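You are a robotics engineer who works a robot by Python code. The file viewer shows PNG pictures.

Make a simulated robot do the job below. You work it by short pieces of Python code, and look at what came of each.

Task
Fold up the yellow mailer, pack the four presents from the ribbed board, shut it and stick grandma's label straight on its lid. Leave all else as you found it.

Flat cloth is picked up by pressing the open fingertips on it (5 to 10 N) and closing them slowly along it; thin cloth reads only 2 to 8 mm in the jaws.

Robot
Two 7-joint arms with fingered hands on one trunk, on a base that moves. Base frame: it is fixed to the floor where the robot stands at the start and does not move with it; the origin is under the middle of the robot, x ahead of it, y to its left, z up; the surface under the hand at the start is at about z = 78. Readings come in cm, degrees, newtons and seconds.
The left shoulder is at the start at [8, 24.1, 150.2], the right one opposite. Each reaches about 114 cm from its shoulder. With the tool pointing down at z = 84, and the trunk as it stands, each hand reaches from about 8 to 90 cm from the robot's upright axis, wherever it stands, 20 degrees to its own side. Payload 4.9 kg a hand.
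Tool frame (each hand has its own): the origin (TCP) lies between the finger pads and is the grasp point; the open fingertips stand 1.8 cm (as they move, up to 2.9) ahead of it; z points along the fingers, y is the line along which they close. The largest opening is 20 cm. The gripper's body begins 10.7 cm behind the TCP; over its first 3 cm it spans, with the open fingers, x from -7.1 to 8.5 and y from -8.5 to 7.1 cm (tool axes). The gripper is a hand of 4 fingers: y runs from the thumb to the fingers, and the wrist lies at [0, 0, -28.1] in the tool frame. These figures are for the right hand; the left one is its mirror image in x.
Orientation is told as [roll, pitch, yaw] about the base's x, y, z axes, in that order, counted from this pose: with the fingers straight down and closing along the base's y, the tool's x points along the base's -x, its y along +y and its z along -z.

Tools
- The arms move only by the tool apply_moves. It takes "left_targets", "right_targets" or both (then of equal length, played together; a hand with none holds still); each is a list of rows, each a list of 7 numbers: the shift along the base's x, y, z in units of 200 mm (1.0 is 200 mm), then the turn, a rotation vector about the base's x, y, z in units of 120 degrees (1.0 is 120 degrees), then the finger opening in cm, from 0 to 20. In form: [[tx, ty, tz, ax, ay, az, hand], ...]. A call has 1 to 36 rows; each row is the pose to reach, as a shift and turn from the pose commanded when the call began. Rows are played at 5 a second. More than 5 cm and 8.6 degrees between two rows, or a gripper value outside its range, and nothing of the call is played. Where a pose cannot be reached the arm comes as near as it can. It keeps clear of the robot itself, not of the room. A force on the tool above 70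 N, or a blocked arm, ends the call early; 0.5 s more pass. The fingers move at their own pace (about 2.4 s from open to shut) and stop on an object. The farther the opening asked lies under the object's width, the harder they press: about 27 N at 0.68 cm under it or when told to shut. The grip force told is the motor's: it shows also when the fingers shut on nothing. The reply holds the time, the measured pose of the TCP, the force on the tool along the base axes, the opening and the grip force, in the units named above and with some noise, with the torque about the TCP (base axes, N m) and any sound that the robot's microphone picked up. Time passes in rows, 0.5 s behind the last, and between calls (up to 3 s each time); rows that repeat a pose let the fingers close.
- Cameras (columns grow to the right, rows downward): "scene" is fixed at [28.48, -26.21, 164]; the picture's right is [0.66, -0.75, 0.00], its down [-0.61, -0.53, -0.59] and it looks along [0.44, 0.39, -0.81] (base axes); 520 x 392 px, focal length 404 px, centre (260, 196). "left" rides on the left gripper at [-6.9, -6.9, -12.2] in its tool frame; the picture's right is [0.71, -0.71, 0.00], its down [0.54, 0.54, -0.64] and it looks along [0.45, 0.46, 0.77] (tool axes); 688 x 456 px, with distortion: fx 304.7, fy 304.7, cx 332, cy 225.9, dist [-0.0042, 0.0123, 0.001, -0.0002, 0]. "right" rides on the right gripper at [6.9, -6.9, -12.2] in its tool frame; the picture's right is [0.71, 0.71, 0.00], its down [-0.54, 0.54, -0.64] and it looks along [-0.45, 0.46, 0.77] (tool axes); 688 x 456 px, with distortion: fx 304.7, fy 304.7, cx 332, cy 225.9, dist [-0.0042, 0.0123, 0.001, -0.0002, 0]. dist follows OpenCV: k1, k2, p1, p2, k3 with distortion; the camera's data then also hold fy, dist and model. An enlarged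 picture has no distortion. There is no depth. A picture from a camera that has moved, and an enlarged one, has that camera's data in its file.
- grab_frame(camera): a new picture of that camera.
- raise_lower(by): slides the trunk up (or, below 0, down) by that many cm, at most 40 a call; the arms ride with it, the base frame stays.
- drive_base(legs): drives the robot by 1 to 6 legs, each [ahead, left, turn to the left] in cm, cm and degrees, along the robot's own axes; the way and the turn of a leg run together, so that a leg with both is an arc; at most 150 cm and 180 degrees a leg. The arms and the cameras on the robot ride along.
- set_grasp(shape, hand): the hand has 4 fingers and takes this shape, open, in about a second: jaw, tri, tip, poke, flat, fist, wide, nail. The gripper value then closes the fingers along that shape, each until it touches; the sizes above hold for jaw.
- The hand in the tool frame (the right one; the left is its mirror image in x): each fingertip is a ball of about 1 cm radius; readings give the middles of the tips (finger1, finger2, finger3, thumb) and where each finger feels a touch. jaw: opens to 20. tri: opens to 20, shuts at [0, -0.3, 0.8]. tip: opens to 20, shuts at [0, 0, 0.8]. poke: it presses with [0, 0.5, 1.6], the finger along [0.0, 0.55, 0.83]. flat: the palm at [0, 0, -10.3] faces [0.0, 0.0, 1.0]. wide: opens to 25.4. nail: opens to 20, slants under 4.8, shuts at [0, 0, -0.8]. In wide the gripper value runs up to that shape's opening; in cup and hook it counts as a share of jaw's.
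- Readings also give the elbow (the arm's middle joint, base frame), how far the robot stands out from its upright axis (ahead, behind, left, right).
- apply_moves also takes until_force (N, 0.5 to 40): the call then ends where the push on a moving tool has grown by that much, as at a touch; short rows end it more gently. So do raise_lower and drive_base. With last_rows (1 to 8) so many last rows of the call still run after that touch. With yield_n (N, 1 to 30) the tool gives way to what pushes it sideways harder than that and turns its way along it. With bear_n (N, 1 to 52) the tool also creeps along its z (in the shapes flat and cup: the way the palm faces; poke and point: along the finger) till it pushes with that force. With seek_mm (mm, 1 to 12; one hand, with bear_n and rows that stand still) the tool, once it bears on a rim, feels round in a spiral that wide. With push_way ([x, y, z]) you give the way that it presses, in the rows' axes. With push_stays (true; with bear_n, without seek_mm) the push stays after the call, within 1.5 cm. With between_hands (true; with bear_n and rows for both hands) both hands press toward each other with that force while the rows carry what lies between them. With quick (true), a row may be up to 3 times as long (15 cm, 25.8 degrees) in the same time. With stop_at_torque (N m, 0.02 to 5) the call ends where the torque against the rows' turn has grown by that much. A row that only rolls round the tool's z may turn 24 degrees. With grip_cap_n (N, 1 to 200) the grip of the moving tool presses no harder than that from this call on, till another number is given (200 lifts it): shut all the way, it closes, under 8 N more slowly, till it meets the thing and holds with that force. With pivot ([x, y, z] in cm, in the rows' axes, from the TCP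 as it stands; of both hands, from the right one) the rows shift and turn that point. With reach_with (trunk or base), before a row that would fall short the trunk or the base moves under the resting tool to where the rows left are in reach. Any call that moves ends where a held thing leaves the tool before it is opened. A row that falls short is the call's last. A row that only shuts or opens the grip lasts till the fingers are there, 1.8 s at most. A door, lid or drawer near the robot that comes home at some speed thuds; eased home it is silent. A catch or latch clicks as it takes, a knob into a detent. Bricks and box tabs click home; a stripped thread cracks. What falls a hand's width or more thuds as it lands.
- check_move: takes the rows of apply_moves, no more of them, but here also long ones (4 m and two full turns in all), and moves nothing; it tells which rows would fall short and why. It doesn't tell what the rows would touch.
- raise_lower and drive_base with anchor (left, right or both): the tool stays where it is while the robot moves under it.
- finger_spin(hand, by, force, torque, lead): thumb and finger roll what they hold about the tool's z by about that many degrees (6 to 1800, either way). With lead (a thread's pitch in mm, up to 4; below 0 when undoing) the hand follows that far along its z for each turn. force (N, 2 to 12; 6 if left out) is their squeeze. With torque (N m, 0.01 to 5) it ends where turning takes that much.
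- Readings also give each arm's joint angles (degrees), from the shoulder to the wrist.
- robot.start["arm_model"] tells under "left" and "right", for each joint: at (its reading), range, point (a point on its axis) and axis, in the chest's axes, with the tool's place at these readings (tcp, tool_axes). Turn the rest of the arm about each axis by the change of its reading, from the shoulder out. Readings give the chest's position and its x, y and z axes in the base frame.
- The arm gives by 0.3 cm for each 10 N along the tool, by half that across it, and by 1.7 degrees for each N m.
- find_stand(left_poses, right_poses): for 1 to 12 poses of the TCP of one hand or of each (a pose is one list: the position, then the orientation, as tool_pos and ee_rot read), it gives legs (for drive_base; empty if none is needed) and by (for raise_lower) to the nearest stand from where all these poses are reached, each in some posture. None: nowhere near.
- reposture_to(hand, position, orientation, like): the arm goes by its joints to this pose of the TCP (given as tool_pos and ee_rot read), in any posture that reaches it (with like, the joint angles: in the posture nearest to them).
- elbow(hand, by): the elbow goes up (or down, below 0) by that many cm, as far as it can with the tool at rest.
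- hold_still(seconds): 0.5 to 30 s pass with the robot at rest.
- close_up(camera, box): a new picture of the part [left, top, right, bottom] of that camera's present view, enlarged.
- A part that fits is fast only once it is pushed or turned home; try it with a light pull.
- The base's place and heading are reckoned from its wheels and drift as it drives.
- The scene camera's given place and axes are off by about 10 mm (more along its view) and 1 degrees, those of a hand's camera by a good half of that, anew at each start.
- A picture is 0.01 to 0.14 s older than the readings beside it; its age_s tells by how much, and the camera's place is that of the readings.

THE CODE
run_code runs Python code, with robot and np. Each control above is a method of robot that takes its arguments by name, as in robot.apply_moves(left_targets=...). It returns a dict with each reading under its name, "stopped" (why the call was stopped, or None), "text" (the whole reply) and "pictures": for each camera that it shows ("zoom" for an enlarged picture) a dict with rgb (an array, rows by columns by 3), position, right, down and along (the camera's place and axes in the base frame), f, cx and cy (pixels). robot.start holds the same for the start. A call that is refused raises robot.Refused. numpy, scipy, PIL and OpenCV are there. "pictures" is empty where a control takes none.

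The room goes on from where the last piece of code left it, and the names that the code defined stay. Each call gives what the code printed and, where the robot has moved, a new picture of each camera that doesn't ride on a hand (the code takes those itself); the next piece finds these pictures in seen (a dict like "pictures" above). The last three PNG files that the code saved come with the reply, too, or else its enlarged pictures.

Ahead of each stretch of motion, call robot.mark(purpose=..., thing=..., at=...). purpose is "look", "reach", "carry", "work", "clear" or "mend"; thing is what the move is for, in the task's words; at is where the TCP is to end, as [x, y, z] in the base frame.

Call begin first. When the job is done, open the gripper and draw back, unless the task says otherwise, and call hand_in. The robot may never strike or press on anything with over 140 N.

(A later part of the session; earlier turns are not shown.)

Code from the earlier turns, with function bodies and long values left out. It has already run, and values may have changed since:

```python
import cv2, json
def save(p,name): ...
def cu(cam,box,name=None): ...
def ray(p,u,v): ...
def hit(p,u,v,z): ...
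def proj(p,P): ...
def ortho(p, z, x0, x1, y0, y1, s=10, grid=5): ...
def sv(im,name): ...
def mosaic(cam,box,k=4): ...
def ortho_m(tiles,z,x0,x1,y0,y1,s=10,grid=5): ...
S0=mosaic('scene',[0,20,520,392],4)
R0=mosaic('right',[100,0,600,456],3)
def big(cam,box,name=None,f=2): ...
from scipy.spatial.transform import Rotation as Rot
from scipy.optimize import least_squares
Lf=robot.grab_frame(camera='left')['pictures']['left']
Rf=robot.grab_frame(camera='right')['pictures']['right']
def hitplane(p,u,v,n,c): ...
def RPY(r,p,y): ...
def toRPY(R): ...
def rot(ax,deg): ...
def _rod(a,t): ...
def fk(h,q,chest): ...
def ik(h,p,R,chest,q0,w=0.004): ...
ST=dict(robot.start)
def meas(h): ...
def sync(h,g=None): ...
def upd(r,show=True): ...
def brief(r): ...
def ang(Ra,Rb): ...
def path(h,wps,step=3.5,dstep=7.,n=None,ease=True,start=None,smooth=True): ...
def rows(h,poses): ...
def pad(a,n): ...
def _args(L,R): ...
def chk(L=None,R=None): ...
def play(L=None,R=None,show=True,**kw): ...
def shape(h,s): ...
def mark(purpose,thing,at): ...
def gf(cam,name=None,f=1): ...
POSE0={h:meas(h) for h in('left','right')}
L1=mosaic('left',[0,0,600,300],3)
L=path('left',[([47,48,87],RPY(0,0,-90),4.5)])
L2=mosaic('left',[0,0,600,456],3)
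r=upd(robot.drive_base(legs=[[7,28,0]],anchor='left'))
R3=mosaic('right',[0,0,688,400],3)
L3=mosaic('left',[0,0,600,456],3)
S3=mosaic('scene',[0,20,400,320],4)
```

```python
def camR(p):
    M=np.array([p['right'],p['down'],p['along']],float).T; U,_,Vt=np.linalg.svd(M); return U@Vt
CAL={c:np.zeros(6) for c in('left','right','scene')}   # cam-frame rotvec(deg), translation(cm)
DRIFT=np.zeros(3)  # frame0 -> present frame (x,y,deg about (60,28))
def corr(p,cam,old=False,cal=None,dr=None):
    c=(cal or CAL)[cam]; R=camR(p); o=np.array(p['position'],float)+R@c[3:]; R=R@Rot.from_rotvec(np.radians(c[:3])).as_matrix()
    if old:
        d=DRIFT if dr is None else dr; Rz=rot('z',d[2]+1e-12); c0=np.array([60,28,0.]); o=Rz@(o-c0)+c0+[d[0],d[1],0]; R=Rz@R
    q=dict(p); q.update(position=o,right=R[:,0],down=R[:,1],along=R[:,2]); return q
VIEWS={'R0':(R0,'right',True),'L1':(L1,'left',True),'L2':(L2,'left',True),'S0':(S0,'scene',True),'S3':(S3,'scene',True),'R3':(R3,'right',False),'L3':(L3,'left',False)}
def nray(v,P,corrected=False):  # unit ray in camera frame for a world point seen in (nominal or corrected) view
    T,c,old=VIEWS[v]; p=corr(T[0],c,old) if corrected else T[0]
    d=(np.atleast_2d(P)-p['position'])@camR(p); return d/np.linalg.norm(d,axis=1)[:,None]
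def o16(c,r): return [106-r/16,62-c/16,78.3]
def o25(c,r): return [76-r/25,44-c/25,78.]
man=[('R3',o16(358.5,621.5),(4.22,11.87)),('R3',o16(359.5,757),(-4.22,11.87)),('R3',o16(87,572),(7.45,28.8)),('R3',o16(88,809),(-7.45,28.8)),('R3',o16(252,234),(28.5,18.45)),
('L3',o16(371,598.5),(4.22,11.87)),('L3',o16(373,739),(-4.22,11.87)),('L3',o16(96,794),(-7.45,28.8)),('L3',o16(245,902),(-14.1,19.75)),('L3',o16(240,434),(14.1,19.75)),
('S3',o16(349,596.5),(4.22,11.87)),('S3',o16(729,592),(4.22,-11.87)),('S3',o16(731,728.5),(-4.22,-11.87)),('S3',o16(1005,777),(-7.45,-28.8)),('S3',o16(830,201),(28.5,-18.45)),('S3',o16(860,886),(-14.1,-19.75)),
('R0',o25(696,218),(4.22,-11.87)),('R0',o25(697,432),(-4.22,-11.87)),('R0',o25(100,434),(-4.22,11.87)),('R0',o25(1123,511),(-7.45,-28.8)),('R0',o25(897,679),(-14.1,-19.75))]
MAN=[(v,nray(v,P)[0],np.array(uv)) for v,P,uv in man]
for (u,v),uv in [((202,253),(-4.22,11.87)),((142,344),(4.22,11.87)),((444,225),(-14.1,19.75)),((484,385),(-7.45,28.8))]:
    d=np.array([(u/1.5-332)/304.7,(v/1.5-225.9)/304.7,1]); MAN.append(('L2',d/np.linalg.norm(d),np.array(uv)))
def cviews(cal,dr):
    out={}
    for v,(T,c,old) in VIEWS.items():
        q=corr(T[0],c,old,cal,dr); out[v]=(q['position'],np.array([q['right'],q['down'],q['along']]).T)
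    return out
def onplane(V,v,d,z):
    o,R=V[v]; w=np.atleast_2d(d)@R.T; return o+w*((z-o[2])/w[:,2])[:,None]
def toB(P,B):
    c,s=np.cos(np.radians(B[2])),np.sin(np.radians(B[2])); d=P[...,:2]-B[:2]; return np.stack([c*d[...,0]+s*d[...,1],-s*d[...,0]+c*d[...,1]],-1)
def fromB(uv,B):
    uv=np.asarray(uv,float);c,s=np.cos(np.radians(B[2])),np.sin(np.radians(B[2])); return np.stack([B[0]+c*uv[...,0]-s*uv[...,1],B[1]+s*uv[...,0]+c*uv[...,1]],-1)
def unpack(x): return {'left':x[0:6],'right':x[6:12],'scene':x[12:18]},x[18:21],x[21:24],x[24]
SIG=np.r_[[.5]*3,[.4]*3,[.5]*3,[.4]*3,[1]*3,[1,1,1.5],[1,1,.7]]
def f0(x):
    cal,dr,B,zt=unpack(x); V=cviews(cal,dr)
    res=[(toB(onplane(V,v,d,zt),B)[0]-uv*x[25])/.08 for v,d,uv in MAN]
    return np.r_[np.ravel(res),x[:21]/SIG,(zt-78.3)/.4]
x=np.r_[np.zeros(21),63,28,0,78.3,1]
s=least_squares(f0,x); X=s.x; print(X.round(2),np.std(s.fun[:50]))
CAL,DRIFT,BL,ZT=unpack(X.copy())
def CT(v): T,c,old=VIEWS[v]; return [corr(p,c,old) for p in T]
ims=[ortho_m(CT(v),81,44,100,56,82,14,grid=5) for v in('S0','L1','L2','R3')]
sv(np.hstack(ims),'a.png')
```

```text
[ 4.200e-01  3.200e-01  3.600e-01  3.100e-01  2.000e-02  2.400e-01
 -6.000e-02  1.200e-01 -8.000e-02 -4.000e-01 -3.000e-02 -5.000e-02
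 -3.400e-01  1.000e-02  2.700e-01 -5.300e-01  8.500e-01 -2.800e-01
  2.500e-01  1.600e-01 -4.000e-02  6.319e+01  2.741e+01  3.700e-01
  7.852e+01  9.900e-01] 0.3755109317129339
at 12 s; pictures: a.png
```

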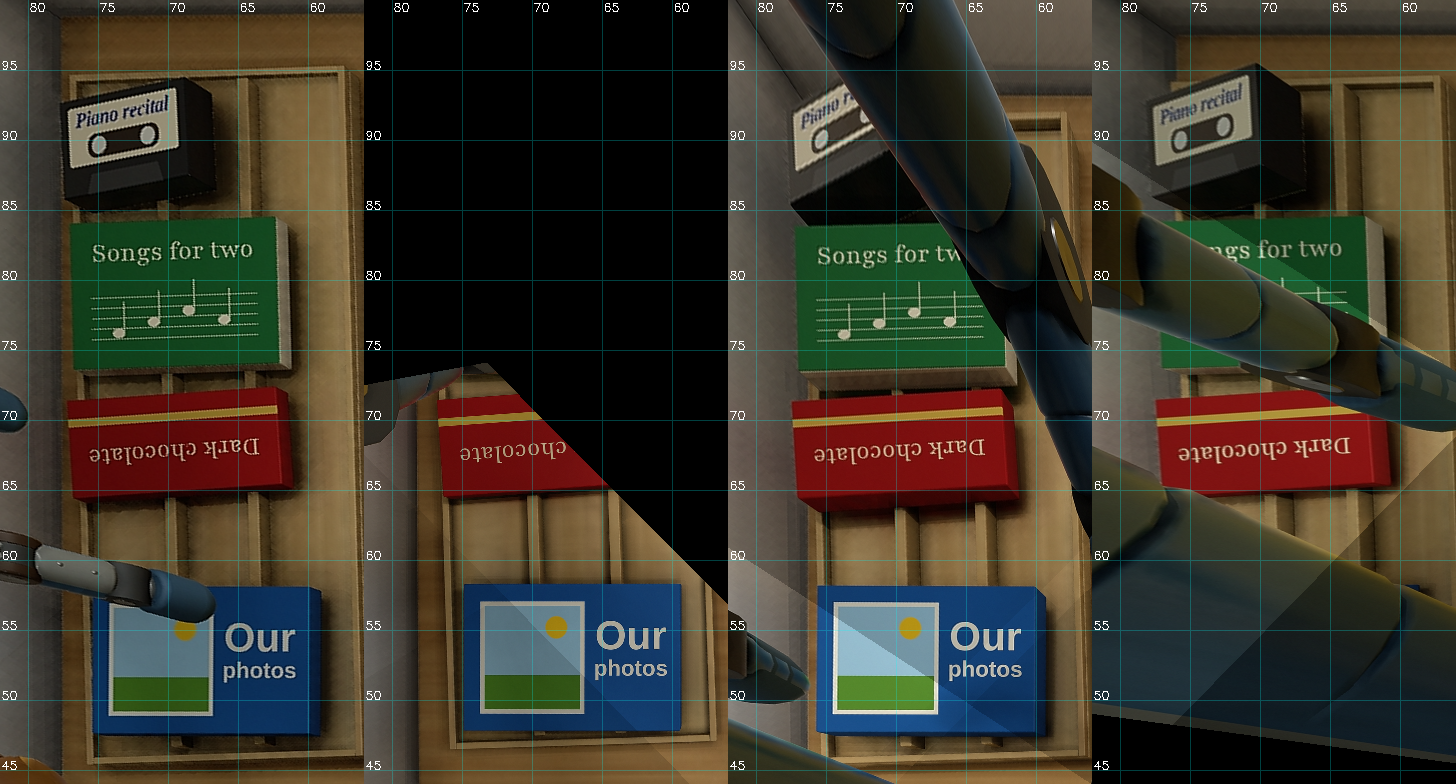

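```python
sift=cv2.SIFT_create(contrastThreshold=0.02)
REG={'photo':(81,48,58,59.8,74.6,['L1','L2','L3']),'choc':(81,65.2,71.5,62.8,76.3,['L1','L2','L3','R3']),'song':(81,74,84,63,76.3,['L2','L3','R3']),'cass':(81.6,87,93.5,68.5,77,['R3']),'label':(84,65,79,-11,0,['R0'])}
MATCH=[]
for nm,(z,x0,x1,y0,y1,vs) in REG.items():
    s_=25; ref='S3' if nm=='label' else 'S0'
    box=(x0-1,x1+1,y0-1,y1+1)
    A=cv2.cvtColor(ortho_m(CT(ref),z,*box,s_,0),cv2.COLOR_RGB2GRAY); ka,da=sift.detectAndCompute(cv2.GaussianBlur(A,(0,0),1.2),None)
    w=lambda pt:np.array([box[1]-(pt[1]+.5)/s_,box[3]-(pt[0]+.5)/s_,z])
    for v in vs:
        Bm=cv2.cvtColor(ortho_m(CT(v),z,*box,s_,0),cv2.COLOR_RGB2GRAY); kb,db=sift.detectAndCompute(cv2.GaussianBlur(Bm,(0,0),1.2),None)
        if db is None or len(kb)<5: continue
        ms=[m for m,n in cv2.BFMatcher().knnMatch(da,db,k=2) if m.distance<.8*n.distance and np.hypot(*np.subtract(ka[m.queryIdx].pt,kb[m.trainIdx].pt))<s_*2]
        if len(ms)<6: print(nm,v,'few'); continue
        pa=np.array([ka[m.queryIdx].pt for m in ms]);pb=np.array([kb[m.trainIdx].pt for m in ms])
        M,inl=cv2.estimateAffine2D(pa,pb,ransacReprojThreshold=1.5); inl=inl.ravel()>0
        print(nm,v,inl.sum())
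        if inl.sum()>=6: MATCH.append((nm,ref,nray(ref,np.array([w(q) for q in pa[inl]]),True),v,nray(v,np.array([w(q) for q in pb[inl]]),True)))
# edges of the blank:  name, p0, p1 (u,v), outward normal ; value params
ED=[]
def addE(key,a,b,n):
    for sg in(1,-1): ED.append((key,np.array([a[0],a[1]*sg]),np.array([b[0],b[1]*sg]),np.array([n[0],n[1]*sg],float)))
addE('front',(-15.95,2),(-15.95,11.5),(-1,0))
for su in(1,-1):
    addE('earo',(su*9,19.75),(su*13.5,19.75),(0,1)); addE('slot_i',(su*2.9,11.65),(su*5.6,11.65),(0,1)); addE('slot_o',(su*2.9,12.1),(su*5.6,12.1),(0,-1))
    addE('slot_a',(su*2.58,11.8),(su*2.58,11.95),(su,0)); addE('slot_b',(su*5.87,11.8),(su*5.87,11.95),(-su,0))
    addE('inner_s',(su*7.72,21.5),(su*7.47,28.2),(su,0.037))
addE('inner_o',(-2,28.8),(2,28.8),(0,1)); addE('dust_o',(24,18.45),(28,18.45),(0,1)); addE('dust_t',(30.7,12.2),(28.7,17.8),(0.942,0.336))
addE('tuck_s',(32.5,10.9),(36,10.9),(0,1)); addE('tuck_e',(39,1),(39,8),(1,0))
def edge_obs(T,B,z,sc,win=.3,eds=None):
    out=[]
    for key,a,b,n in (eds or ED):
        n=n/np.linalg.norm(n); N=max(2,int(np.linalg.norm(b-a)/.7)); t=np.arange(-win-.15,win+.15,.02)
        if key.startswith('slot_') and key[-1] in 'io': t=np.arange(-.3,.3,.02)
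        for f in np.linspace(0,1,N):
            uv=(a+(b-a)*f)*sc+t[:,None]*n; P=np.c_[fromB(uv,B),np.full(len(t),z)]
            for p in T:
                px=proj(p,P); H,W=p['rgb'].shape[:2]
                if px.min()>3 and px[:,0].max()<W-4 and px[:,1].max()<H-4:
                    c=cv2.remap(p['rgb'].astype(np.float32),px[None,:,0].astype(np.float32),px[None,:,1].astype(np.float32),cv2.INTER_LINEAR)[0]
                    m=np.minimum(c[:,0],c[:,1])-c[:,2]; m0=np.median(m[:5])
                    if m0>55 and c[:5,2].mean()<.4*c[:5,1].mean() and m[:5].std()<8:
                        lo=m.min(); th=(m0+lo)/2
                        if lo<.55*m0:
                            i=np.argmax(m<th)
                            if i>0: out.append((key,n,P[i-1]+(P[i]-P[i-1])*(m[i-1]-th)/(m[i-1]-m[i])))
                    break
    return out
EOBS={}
for v in('R0','L2','S0','S3','R3','L3'):
    o=edge_obs(CT(v),BL,ZT,X[25]); EOBS[v]=([k for k,_,_ in o],np.array([n for _,n,_ in o]),nray(v,np.array([P for _,_,P in o]),True)); print(v,len(o))
KEYS=sorted({e[0] for e in ED}); ZK=list(REG)
e0={k:[ (a@n/np.linalg.norm(n)) for kk,a,b,n in ED if kk==k][0] for k in KEYS}
ZPRI=[78.3,.4]
def f1(x):
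    cal,dr,B,zt=unpack(x); V=cviews(cal,dr); ev=dict(zip(KEYS,x[25:25+len(KEYS)])); zs=dict(zip(ZK,x[25+len(KEYS):])); res=[]
    for v,(ks,ns,d) in EOBS.items():
        res.append(((toB(onplane(V,v,d,zt),B)*ns).sum(1)-np.array([ev[k] for k in ks]))/.08)
    for nm,a,da,b,db in MATCH:
        res.append(np.ravel((onplane(V,a,da,zs[nm])-onplane(V,b,db,zs[nm]))[:,:2])/(.05*np.sqrt(len(da))))
    return np.r_[np.concatenate(res),x[:21]/SIG,(zt-ZPRI[0])/ZPRI[1],[(zs[k]-REG[k][0])/3 for k in ZK]]
x=np.r_[X[:25],[e0[k]*X[25] for k in KEYS],[REG[k][0] for k in ZK]]
s=least_squares(f1,x,loss='soft_l1'); X1=s.x; sd=np.sqrt(np.diag(np.linalg.inv(s.jac.T@s.jac)))
np.set_printoptions(suppress=True,linewidth=150)
print(X1[:25].round(2));print(sd[:25].round(2));print(dict(zip(KEYS,X1[25:].round(2))),dict(zip(ZK,X1[25+len(KEYS):].round(2))),np.median(abs(s.fun)))
CAL,DRIFT,BL,ZT=unpack(X1.copy())
sv(ortho_m(CT('S3'),ZT,44,104,-4,34,20),'a.png')
```

```text
photo L1 63
photo L2 47
photo L3 59
choc L1 31
choc L2 67
choc L3 67
choc R3 58
song L2 82
song L3 71
song R3 40
cass R3 28
label R0 279
R0 145
L2 52
S0 138
S3 146
R3 81
L3 49
[ 0.26 -0.03  0.45 -0.12 -0.16  0.25  0.06  0.07  0.05 -1.04 -0.11 -0.32 -0.01 -0.08  0.48  0.28  1.61 -0.27  0.2   0.1   0.14 63.49 26.86  0.34
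 78.51]
[0.07 0.1  0.07 0.07 0.18 0.21 0.03 0.05 0.05 0.08 0.18 0.22 0.04 0.07 0.05 0.16 0.18 0.25 0.03 0.02 0.04 0.06 0.07 0.07 0.27]
{'dust_o': np.float64(18.28), 'dust_t': np.float64(32.82), 'earo': np.float64(19.69), 'front': np.float64(15.82), 'inner_o': np.float64(28.7), 'inner_s': np.float64(8.46), 'slot_a': np.float64(2.56), 'slot_b': np.float64(-5.87), 'slot_i': np.float64(11.57), 'slot_o': np.float64(-12.03), 'tuck_e': np.float64(38.68), 'tuck_s': np.float64(10.85)} {'photo': np.float64(80.79), 'choc': np.float64(80.85), 'song': np.float64(80.84), 'cass': np.float64(81.76), 'label': np.float64(85.57)} 0.049393515683872416
at 12 s; pictures: a.png
```

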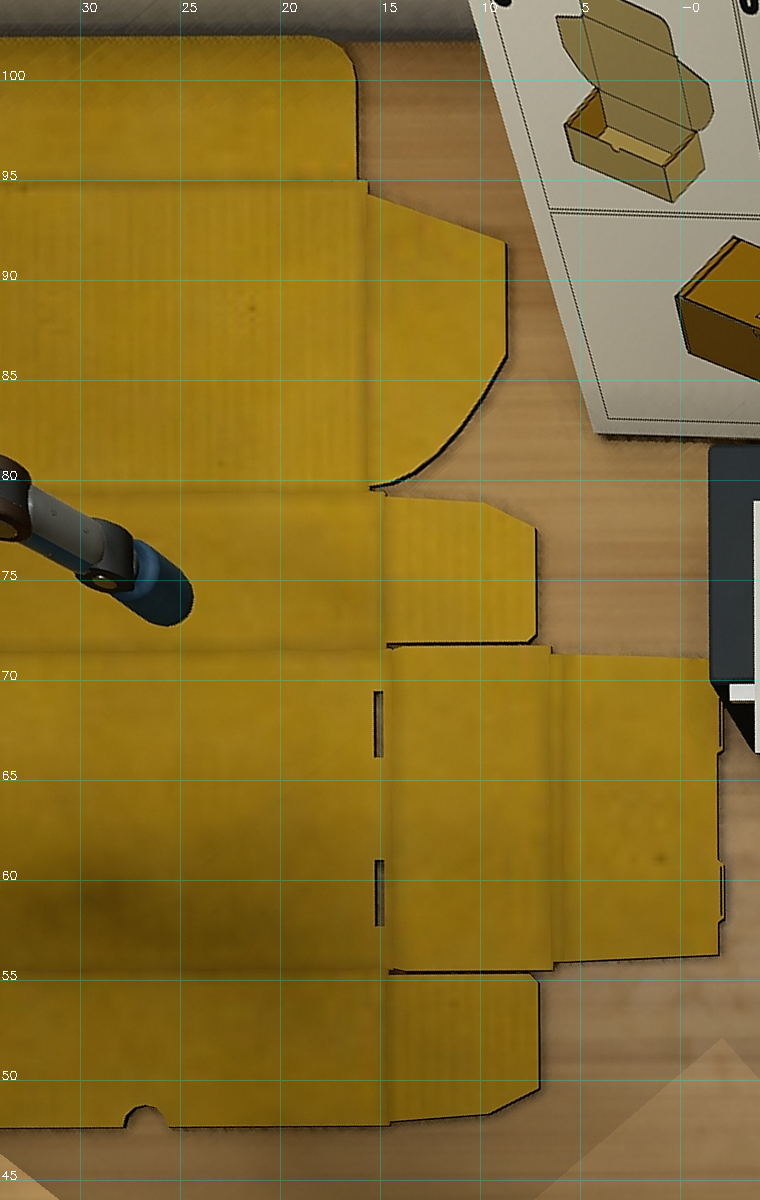

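```python
def C(p,cam): return corr(p,cam,cam=='scene')
def tips(h):
    p,R=meas(h); return p+np.array(ST[h+'_fingertips'])@R.T
def drawtips(p,im,f,hs=('left','right'),col=(255,0,0)):
    for h in hs:
        for t in tips(h):
            uv=proj(p,t)*f+(f-1)/2; d=(t-p['position'])@p['along']
            if uv[0]>-5000: cv2.circle(im,tuple(np.round(uv).astype(int)),int(round(f*p['f']/d)),col,1)
    return im
out=[]
for cam,h in(('right','right'),('left','left')):
    row=[]
    for t in tips(h):
        u,v=proj(gf(cam),t)
        if not(30<u<660 and 20<v<440): row.append(np.zeros((228,344,3),np.uint8)); continue
        l=np.clip(u-57,0,688-115);tp=np.clip(v-38,0,456-76)
        p=cu(cam,[l,tp,l+115,tp+76]); im=p['rgb'].copy(); im=np.clip(im*1.6,0,255).astype(np.uint8)
        drawtips(C(p,cam),im,1,(h,)); drawtips(p,im,1,(h,),(0,255,0)); row.append(cv2.resize(im,(344,228),interpolation=cv2.INTER_AREA))
    out.append(np.hstack(row))
sv(np.vstack(out),'a.png')
p=cu('scene',[20,90,250,210]); im=cv2.resize(p['rgb'],None,fx=2.4,fy=2.4,interpolation=cv2.INTER_CUBIC); sv(drawtips(C(p,'scene'),im,2.4),'b.png')
```

```text
at 12 s; pictures: a.png, b.png
```

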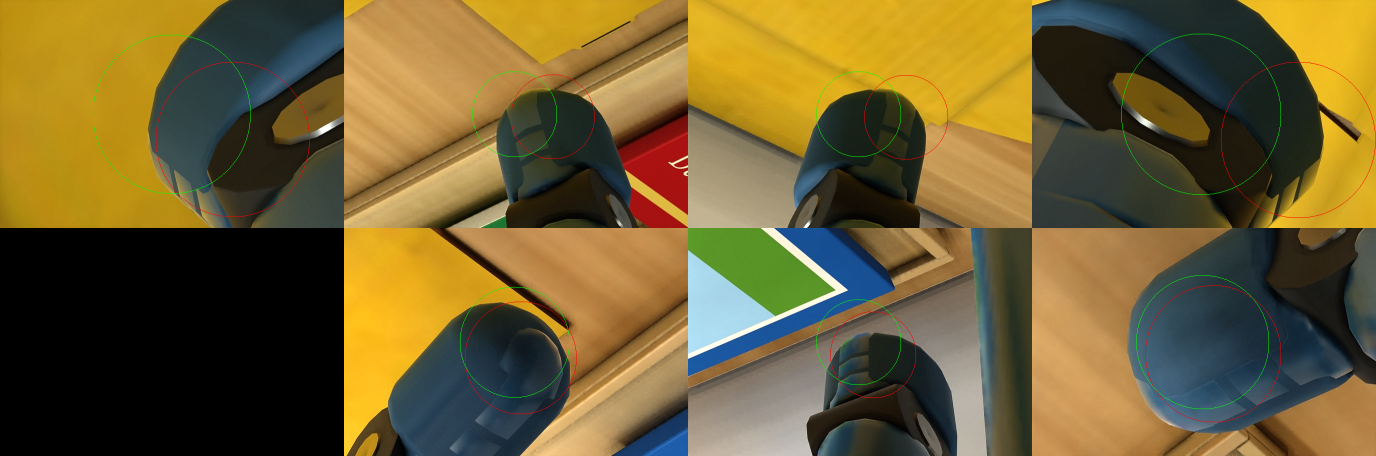

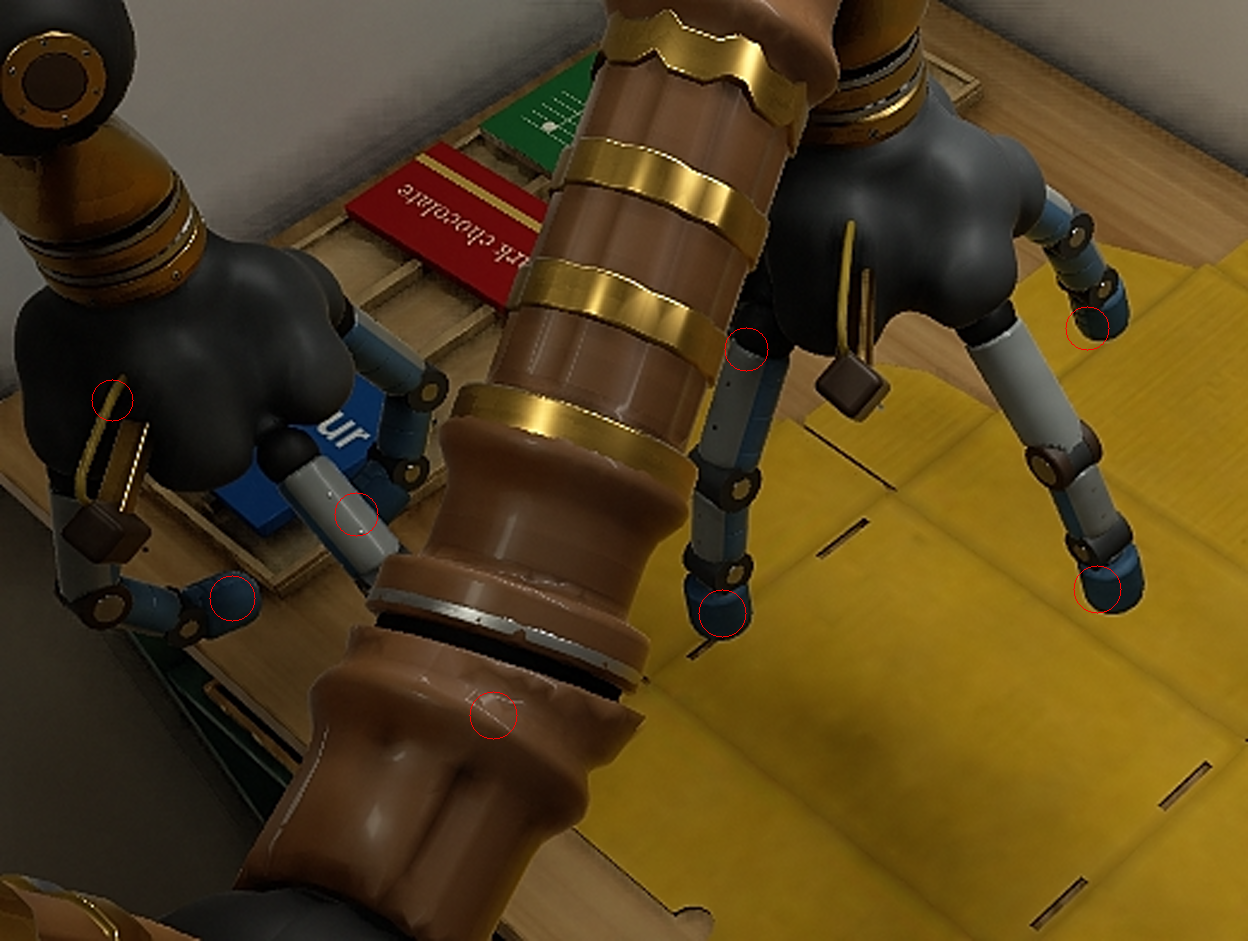

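```python
def crop(im,l,t,r,b,f,g=1.8):
    c=cv2.resize(np.clip(im[t:b,l:r]*g,0,255).astype(np.uint8),None,fx=f,fy=f,interpolation=cv2.INTER_CUBIC); return c
for nm,F in(('a',Rf),('b',Lf)):
    im=F['rgb']
    top=np.hstack([crop(im,0,0,160,160,4),crop(im,528,0,688,160,4)])
    bot=np.hstack([crop(im,120,280,280,440,4),crop(im,390,280,550,440,4)])
    sv(np.vstack([top,bot]),nm+'.png')
```

```text
at 12 s; pictures: a.png, b.png
```

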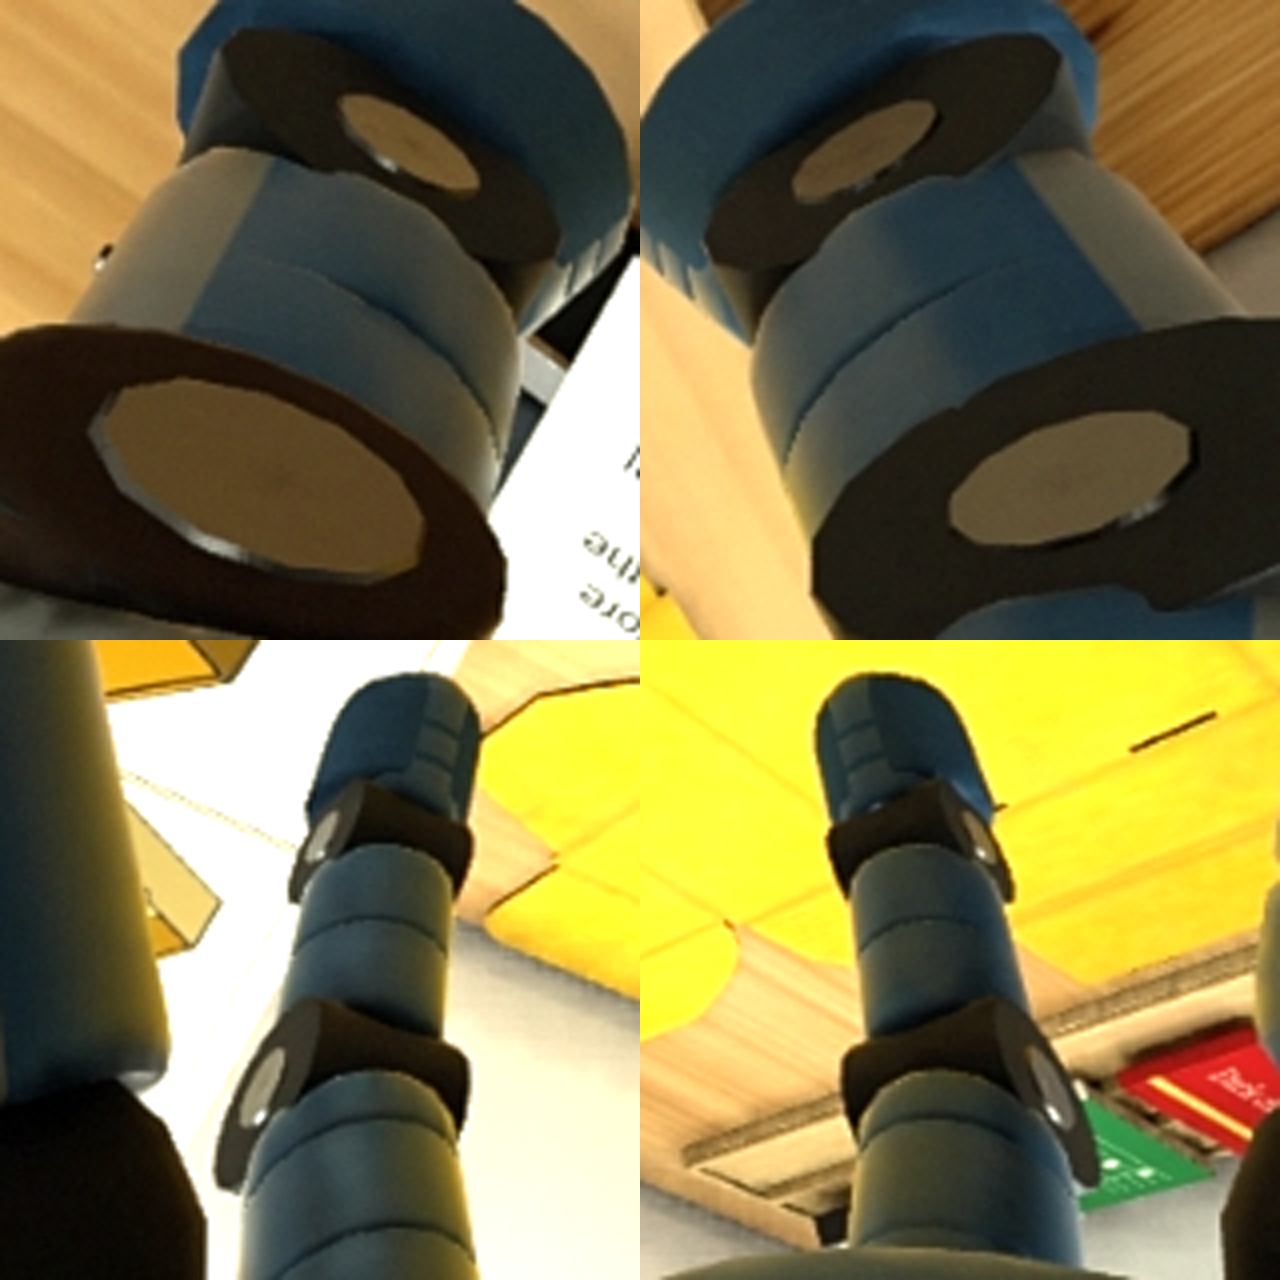

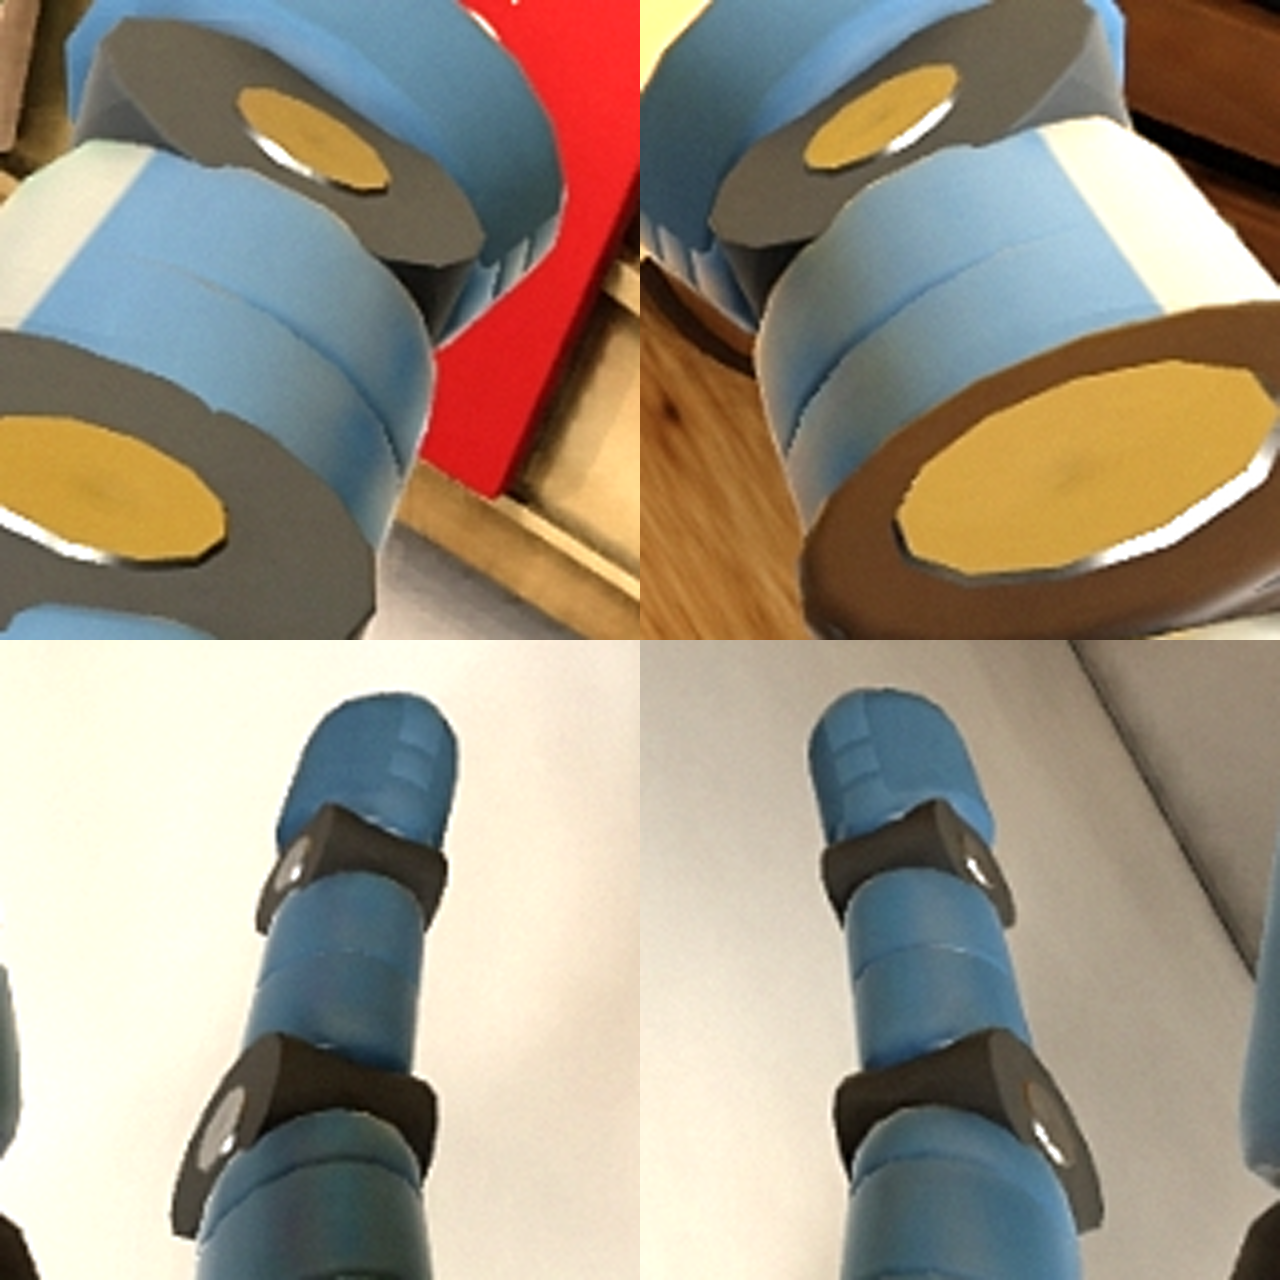

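```python
def px2(u,v):
    l=(0 if u<640 else 528) if v<640 else (120 if u<640 else 390); t=0 if v<640 else 280
    return l+((u%640)+.5)/4-.5, t+((v%640)+.5)/4-.5
caps={'right':{3:((409,143),(258,478)),0:((865,149),(1068,478)),2:((322,836),(261,1088)),1:((977,835),(1047,1085))},
      'left':{0:((313,139),(95,488)),3:((881,116),(1075,468)),1:((290,862),(220,1128)),2:((978,858),(1047,1126))}}
FR={'right':Rf,'left':Lf}
CAPOBS=[]
for h in caps:
    p0,R0_=POSE0[h]; F=FR[h]; Rc=R0_.T@camR(F); oc=R0_.T@(F['position']-p0); print(h,oc.round(2))
    for i,(d,pp) in caps[h].items():
        t=np.array(robot.start[h+'_fingertips'][i]); er=np.r_[t[:2]/np.linalg.norm(t[:2]),0]; et=np.array([-er[1],er[0],0]); et*=np.sign(et@oc)
        for j,q in enumerate((d,pp)):
            _,dr_=ray(F,*px2(*q)); CAPOBS.append((h,i,j,t,er,et,oc,Rc,dr_@camR(F)))
nK=len(KEYS); n0=25+nK+len(ZK)
VN=['R0','L1','L2','R3','L3']
def cviews2(x):
    cal,dr,B,zt=unpack(x); V=cviews(cal,dr); off=x[n0:n0+3]
    for i,v in enumerate(VN):
        o,R=V[v]; e=x[n0+10+6*i:n0+16+6*i]
        V[v]=(o+e[3:]+(off if v[0]=='R' else 0),Rot.from_rotvec(np.radians(e[:3])).as_matrix()@R)
    return V
def f2(x):
    cal,dr,B,zt=unpack(x); V=cviews2(x); ev=dict(zip(KEYS,x[25:25+nK])); zs=dict(zip(ZK,x[25+nK:n0])); res=[]
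    for v,(ks,ns,d) in EOBS.items():
        res.append(((toB(onplane(V,v,d,zt),B)*ns).sum(1)-np.array([ev[k] for k in ks]))/.05)
    for nm,a,da,b,db in MATCH:
        res.append(np.ravel((onplane(V,a,da,zs[nm])-onplane(V,b,db,zs[nm]))[:,:2])/(.04*np.sqrt(len(da))))
    g=x[n0+3:n0+10]; cr=[]
    for h,i,j,t,er,et,oc,Rc,d in CAPOBS:
        c=cal[h]; o=oc+Rc@c[3:]; R=Rc@Rot.from_rotvec(np.radians(c[:3])).as_matrix()
        P=t+(g[0]*er+[0,0,g[1]]+g[2]*et if j==0 else g[3]*er+[0,0,g[4]]+(g[6] if i==3 else g[5])*et)
        w=R@d; cr+=list(np.cross(w,P-o)/(.03 if j==0 else .06))
    return np.r_[np.concatenate(res),x[:21]/SIG,(zt-ZPRI[0])/ZPRI[1],[(zs[k]-REG[k][0])/3 for k in ZK],x[n0:n0+3]/.3,x[n0+10:]/np.tile([.08]*3+[.06]*3,5),cr]
x=np.r_[X1,0,0,0,0,-3,1.2,-1,-7,1.3,1.5,np.zeros(30)]
s=least_squares(f2,x,loss='soft_l1'); X2=s.x; sd=np.sqrt(np.diag(np.linalg.inv(s.jac.T@s.jac)))
print(X2[:25].round(2));print(sd[:25].round(2));print('off',X2[n0:n0+3].round(2),'caps',X2[n0+3:n0+10].round(2));print(X2[n0+10:].round(2)); print(np.abs(s.fun[-48:]).max())
print(dict(zip(KEYS,X2[25:].round(2))),dict(zip(ZK,X2[25+nK:].round(2))))
CAL,DRIFT,BL,ZT=unpack(X2.copy()); OFFR=X2[n0:n0+3].copy()
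```

```text
right [  6.96  -6.72 -12.08]
left [ -6.99  -6.73 -12.29]
[ 0.31 -0.14  0.37  0.19 -0.1   0.44  0.15  0.02 -0.01 -0.53  0.13 -0.08 -0.04  0.06  0.42 -0.58  1.46  0.55  0.16  0.2   0.13 63.16 27.3   0.35
 78.6 ]
[0.07 0.09 0.07 0.03 0.19 0.22 0.07 0.08 0.07 0.03 0.19 0.22 0.03 0.07 0.07 0.18 0.19 0.36 0.07 0.08 0.08 0.1  0.13 0.09 0.28]
off [-0.1   0.05 -0.04] caps [-0.28 -2.95  0.97 -1.67 -6.93  1.08  1.09]
[ 0.02  0.01 -0.01  0.01  0.01  0.04  0.03 -0.   -0.    0.    0.03  0.01 -0.04  0.02 -0.02 -0.01 -0.06  0.02 -0.09  0.01  0.01 -0.02 -0.01 -0.05
 -0.    0.02  0.01  0.01  0.01 -0.03]
1.0535628444592031
{'dust_o': np.float64(18.1), 'dust_t': np.float64(32.55), 'earo': np.float64(19.49), 'front': np.float64(15.7), 'inner_o': np.float64(28.42), 'inner_s': np.float64(8.39), 'slot_a': np.float64(2.54), 'slot_b': np.float64(-5.83), 'slot_i': np.float64(11.46), 'slot_o': np.float64(-11.92), 'tuck_e': np.float64(38.38), 'tuck_s': np.float64(10.75)} {'photo': np.float64(80.87), 'choc': np.float64(80.84), 'song': np.float64(80.83), 'cass': np.float64(81.6), 'label': np.float64(85.85)}
at 12 s; pictures: none, as the robot has not moved
```

```python
def prof(T,uv,z):
    P=np.c_[fromB(uv.reshape(-1,2),BL),np.full(uv.size//2,z)]; out=np.full(len(P),np.nan)
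    for p in T:
        px=proj(p,P); H,W=p['rgb'].shape[:2]; ok=(px.min(1)>2)&(px[:,0]<W-3)&(px[:,1]<H-3)&np.isnan(out)
        if ok.any():
            from scipy.ndimage import map_coordinates
            g=p['rgb'][...,1].astype(float); out[ok]=map_coordinates(g,[px[ok,1],px[ok,0]],order=1)
    return out.reshape(uv.shape[:-1])
T=CT('S3')
def crease(axis,c,rng,w=.6):
    t=np.arange(c-w,c+w,.03); o=np.linspace(*rng,40); A,Bb=np.meshgrid(t,o,indexing='ij')
    uv=np.stack([A,Bb] if axis=='u' else [Bb,A],-1); m=np.nanmean(prof(T,uv,ZT),1); m=m-np.linspace(m[0],m[-1],len(m)); wgt=np.clip(-m-.5*(-m).max(),0,None)
    return round((t*wgt).sum()/wgt.sum(),2)
print([crease('u',c,(-10,-4)) for c in(-7.9,7.9,15.8,31.2)])
print('side',crease('v',-12.3,(-2,2)),'roll',crease('v',-20.1,(-6,6),.35),crease('v',-20.8,(-6,6),.35),'ear',crease('v',-12.1,(9,14)),crease('v',-12.1,(-14,-9)),'dust',crease('v',-11.2,(18,28)))
sv(ortho_m(CT('S3'),ZT,68,84,4,20,60,grid=1),'a.png')
sv(ortho_m(CT('R0'),ZT,52,74,-3,18,45,grid=1),'b.png')
```

```text
[np.float64(-7.94), np.float64(7.89), np.float64(15.76), np.float64(31.11)]
side -12.29 roll -20.14 -20.82 ear -11.98 -12.05 dust -11.2
at 12 s; pictures: a.png, b.png
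```

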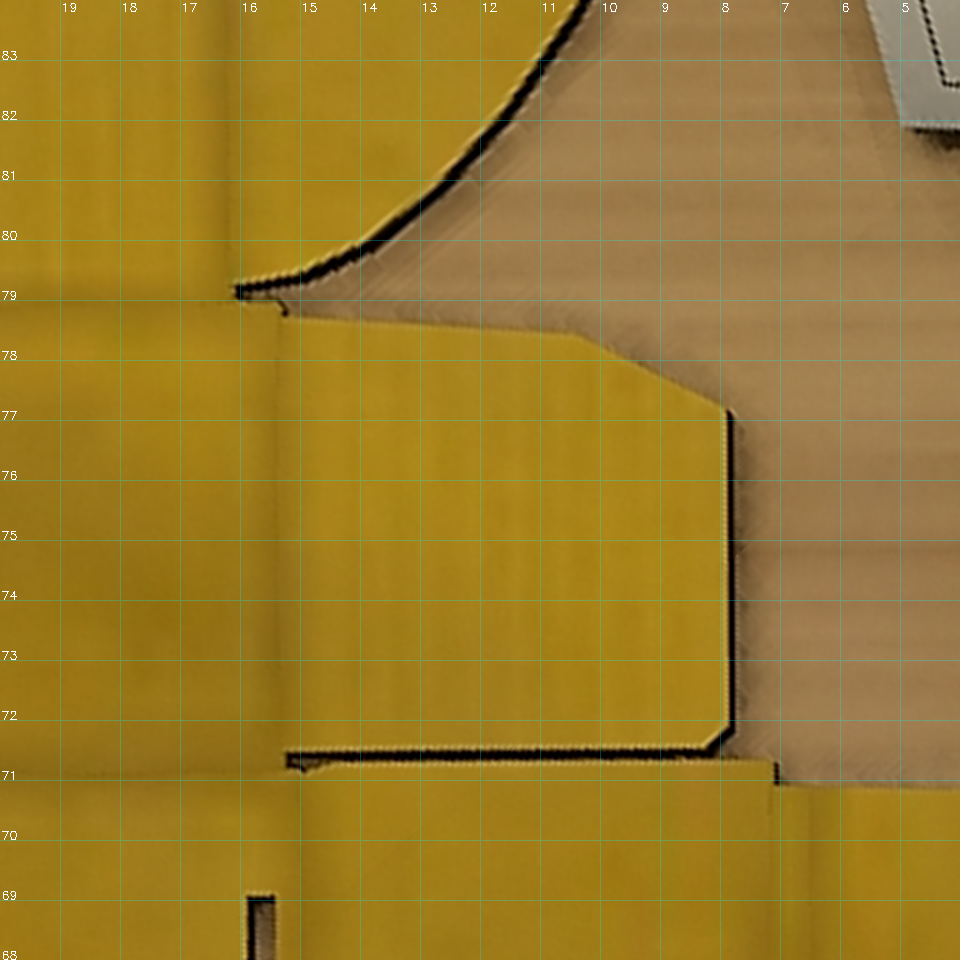

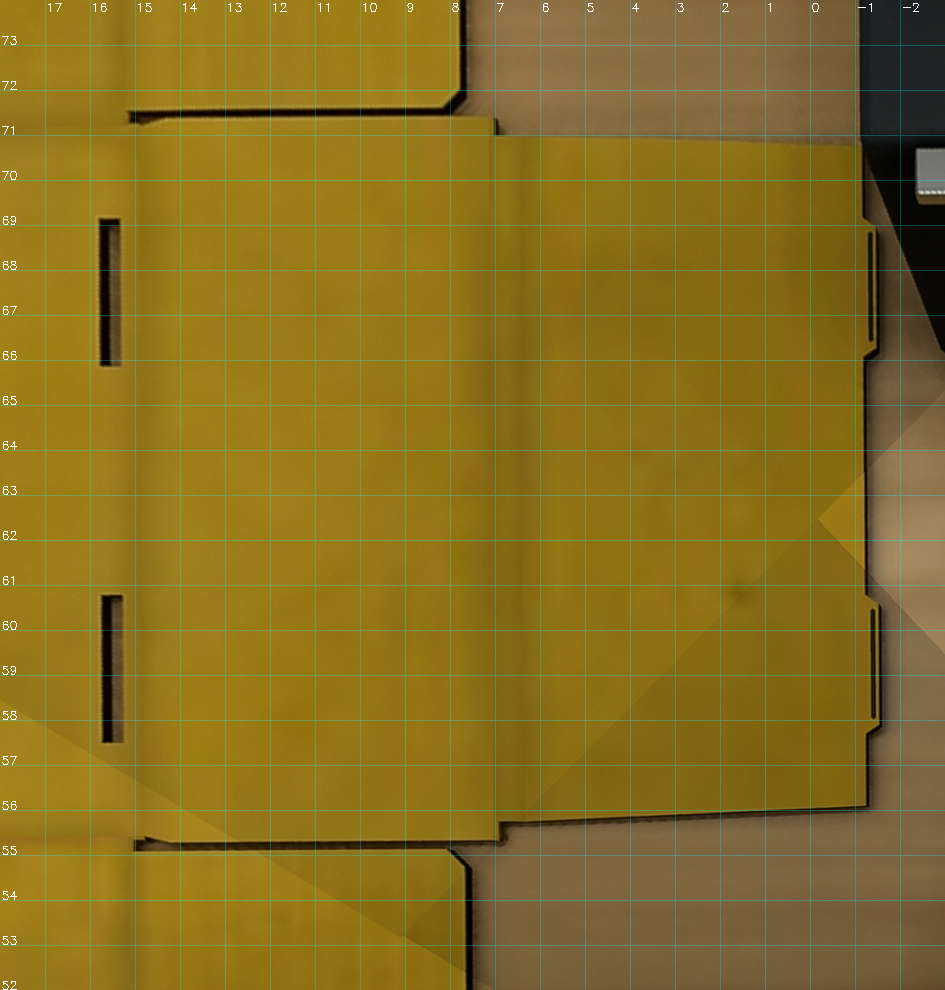

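```python
p=C(gf('left'),'left'); P0,R0_=meas('left')
for (u,v),w in(((645,218),.97),((822,222),1.09)):
    q=hitplane(p,u/1.5,v/1.5,R0_[:,0],R0_[:,0]@P0-w); print((R0_.T@(q-P0)).round(2))
def finger(r,z,slant):
    tip=np.array([r,z]); a=np.radians(slant); dip=tip-2.96*np.array([-np.sin(a),np.cos(a)]); b=np.array([5.6,-11.7]); d=dip-b; D=min(np.linalg.norm(d),10.89)
    al=np.arccos(np.clip((6.7**2+D*D-4.2**2)/(2*6.7*D),-1,1)); th=np.arctan2(d[0],d[1])+al
    return np.array([b,b+6.7*np.array([np.sin(th),np.cos(th)]),dip,tip])
print(finger(3.25,-.8,55).round(2),finger(11,.8,-5).round(2),finger(1,.8,5).round(2))
```

```text
[-0.97 -5.89 -1.98]
[-1.09 -8.02 -5.55]
[[  5.6  -11.7 ]
 [  8.46  -5.64]
 [  5.67  -2.5 ]
 [  3.25  -0.8 ]] [[  5.6  -11.7 ]
 [  9.22  -6.06]
 [ 10.74  -2.15]
 [ 11.     0.8 ]] [[  5.6  -11.7 ]
 [  4.2   -5.15]
 [  1.26  -2.15]
 [  1.     0.8 ]]
at 12 s; pictures: none, as the robot has not moved
```

```python
ZTAB=ZT-.28
def fpos(shape_,g):
    r=1+g/2; zz=0.8+1.1*(1-((r-6)/5)**2)
    jaw=finger(r,zz,5-g/2); wing=finger(14.57,-1.27,-41)
    if shape_=='jaw': return [jaw]*4
    if shape_=='tip': return [wing,jaw,wing,jaw]
    if shape_=='nail':
        f=finger(r,-.8,66) if g<=4.8 else jaw
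        return [wing,f,wing,f]
def caps_(h,p,R,shape_,g,elbow=None):
    sx=1 if h=='right' else -1; C_=[]
    for i,(f,e) in enumerate(zip(fpos(shape_,g),[(sx,0),(0,1),(-sx,0),(0,-1)])):
        J=np.array([[e[0]*a,e[1]*a,b] for a,b in f])
        C_+=[(J[0],J[1],1.3,'p%d'%i),(J[1],J[2],1.15,'m%d'%i),(J[2],J[3],1.05,'d%d'%i),(np.array([e[0]*4.8,e[1]*4.8,-13.]),np.array([e[0]*4.3,e[1]*4.3,-15.5]),2.4,'k%d'%i)]
    C_+=[(np.array([0,0,-15.]),np.array([0,0,-15.1]),4.7,'palm'),(np.array([0,0,-17.]),np.array([0,0,-24.]),4.0,'neck'),(np.array([0,0,-28.]),np.array([0,0,-28.1]),5.8,'wrist'),
         (np.array([7.6*sx,-7.6,-13.4]),np.array([3*sx,-3,-16.]),1.6,'cam')]
    out=[(p+R@a,p+R@b,r,n) for a,b,r,n in C_]
    if elbow is not None: out.append((p+R@np.array([0,0,-28.]),np.array(elbow,float),5.5,'fore'))
    return out
def capspts(Cs):
    P=[];Rr=[];N=[]
    for a,b,r,n in Cs:
        k=max(2,int(np.linalg.norm(b-a)/.5)+1); P.append(np.linspace(a,b,k)); Rr+=[r]*k; N+=[n]*k
    return np.vstack(P),np.array(Rr),N
from matplotlib.path import Path as MPath
```

```text
Traceback (most recent call last):
  File "code22", line 26, in <module>
    from matplotlib.path import Path as MPath
ModuleNotFoundError: No module named 'matplotlib'
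at 12 s; pictures: none, as the robot has not moved
```

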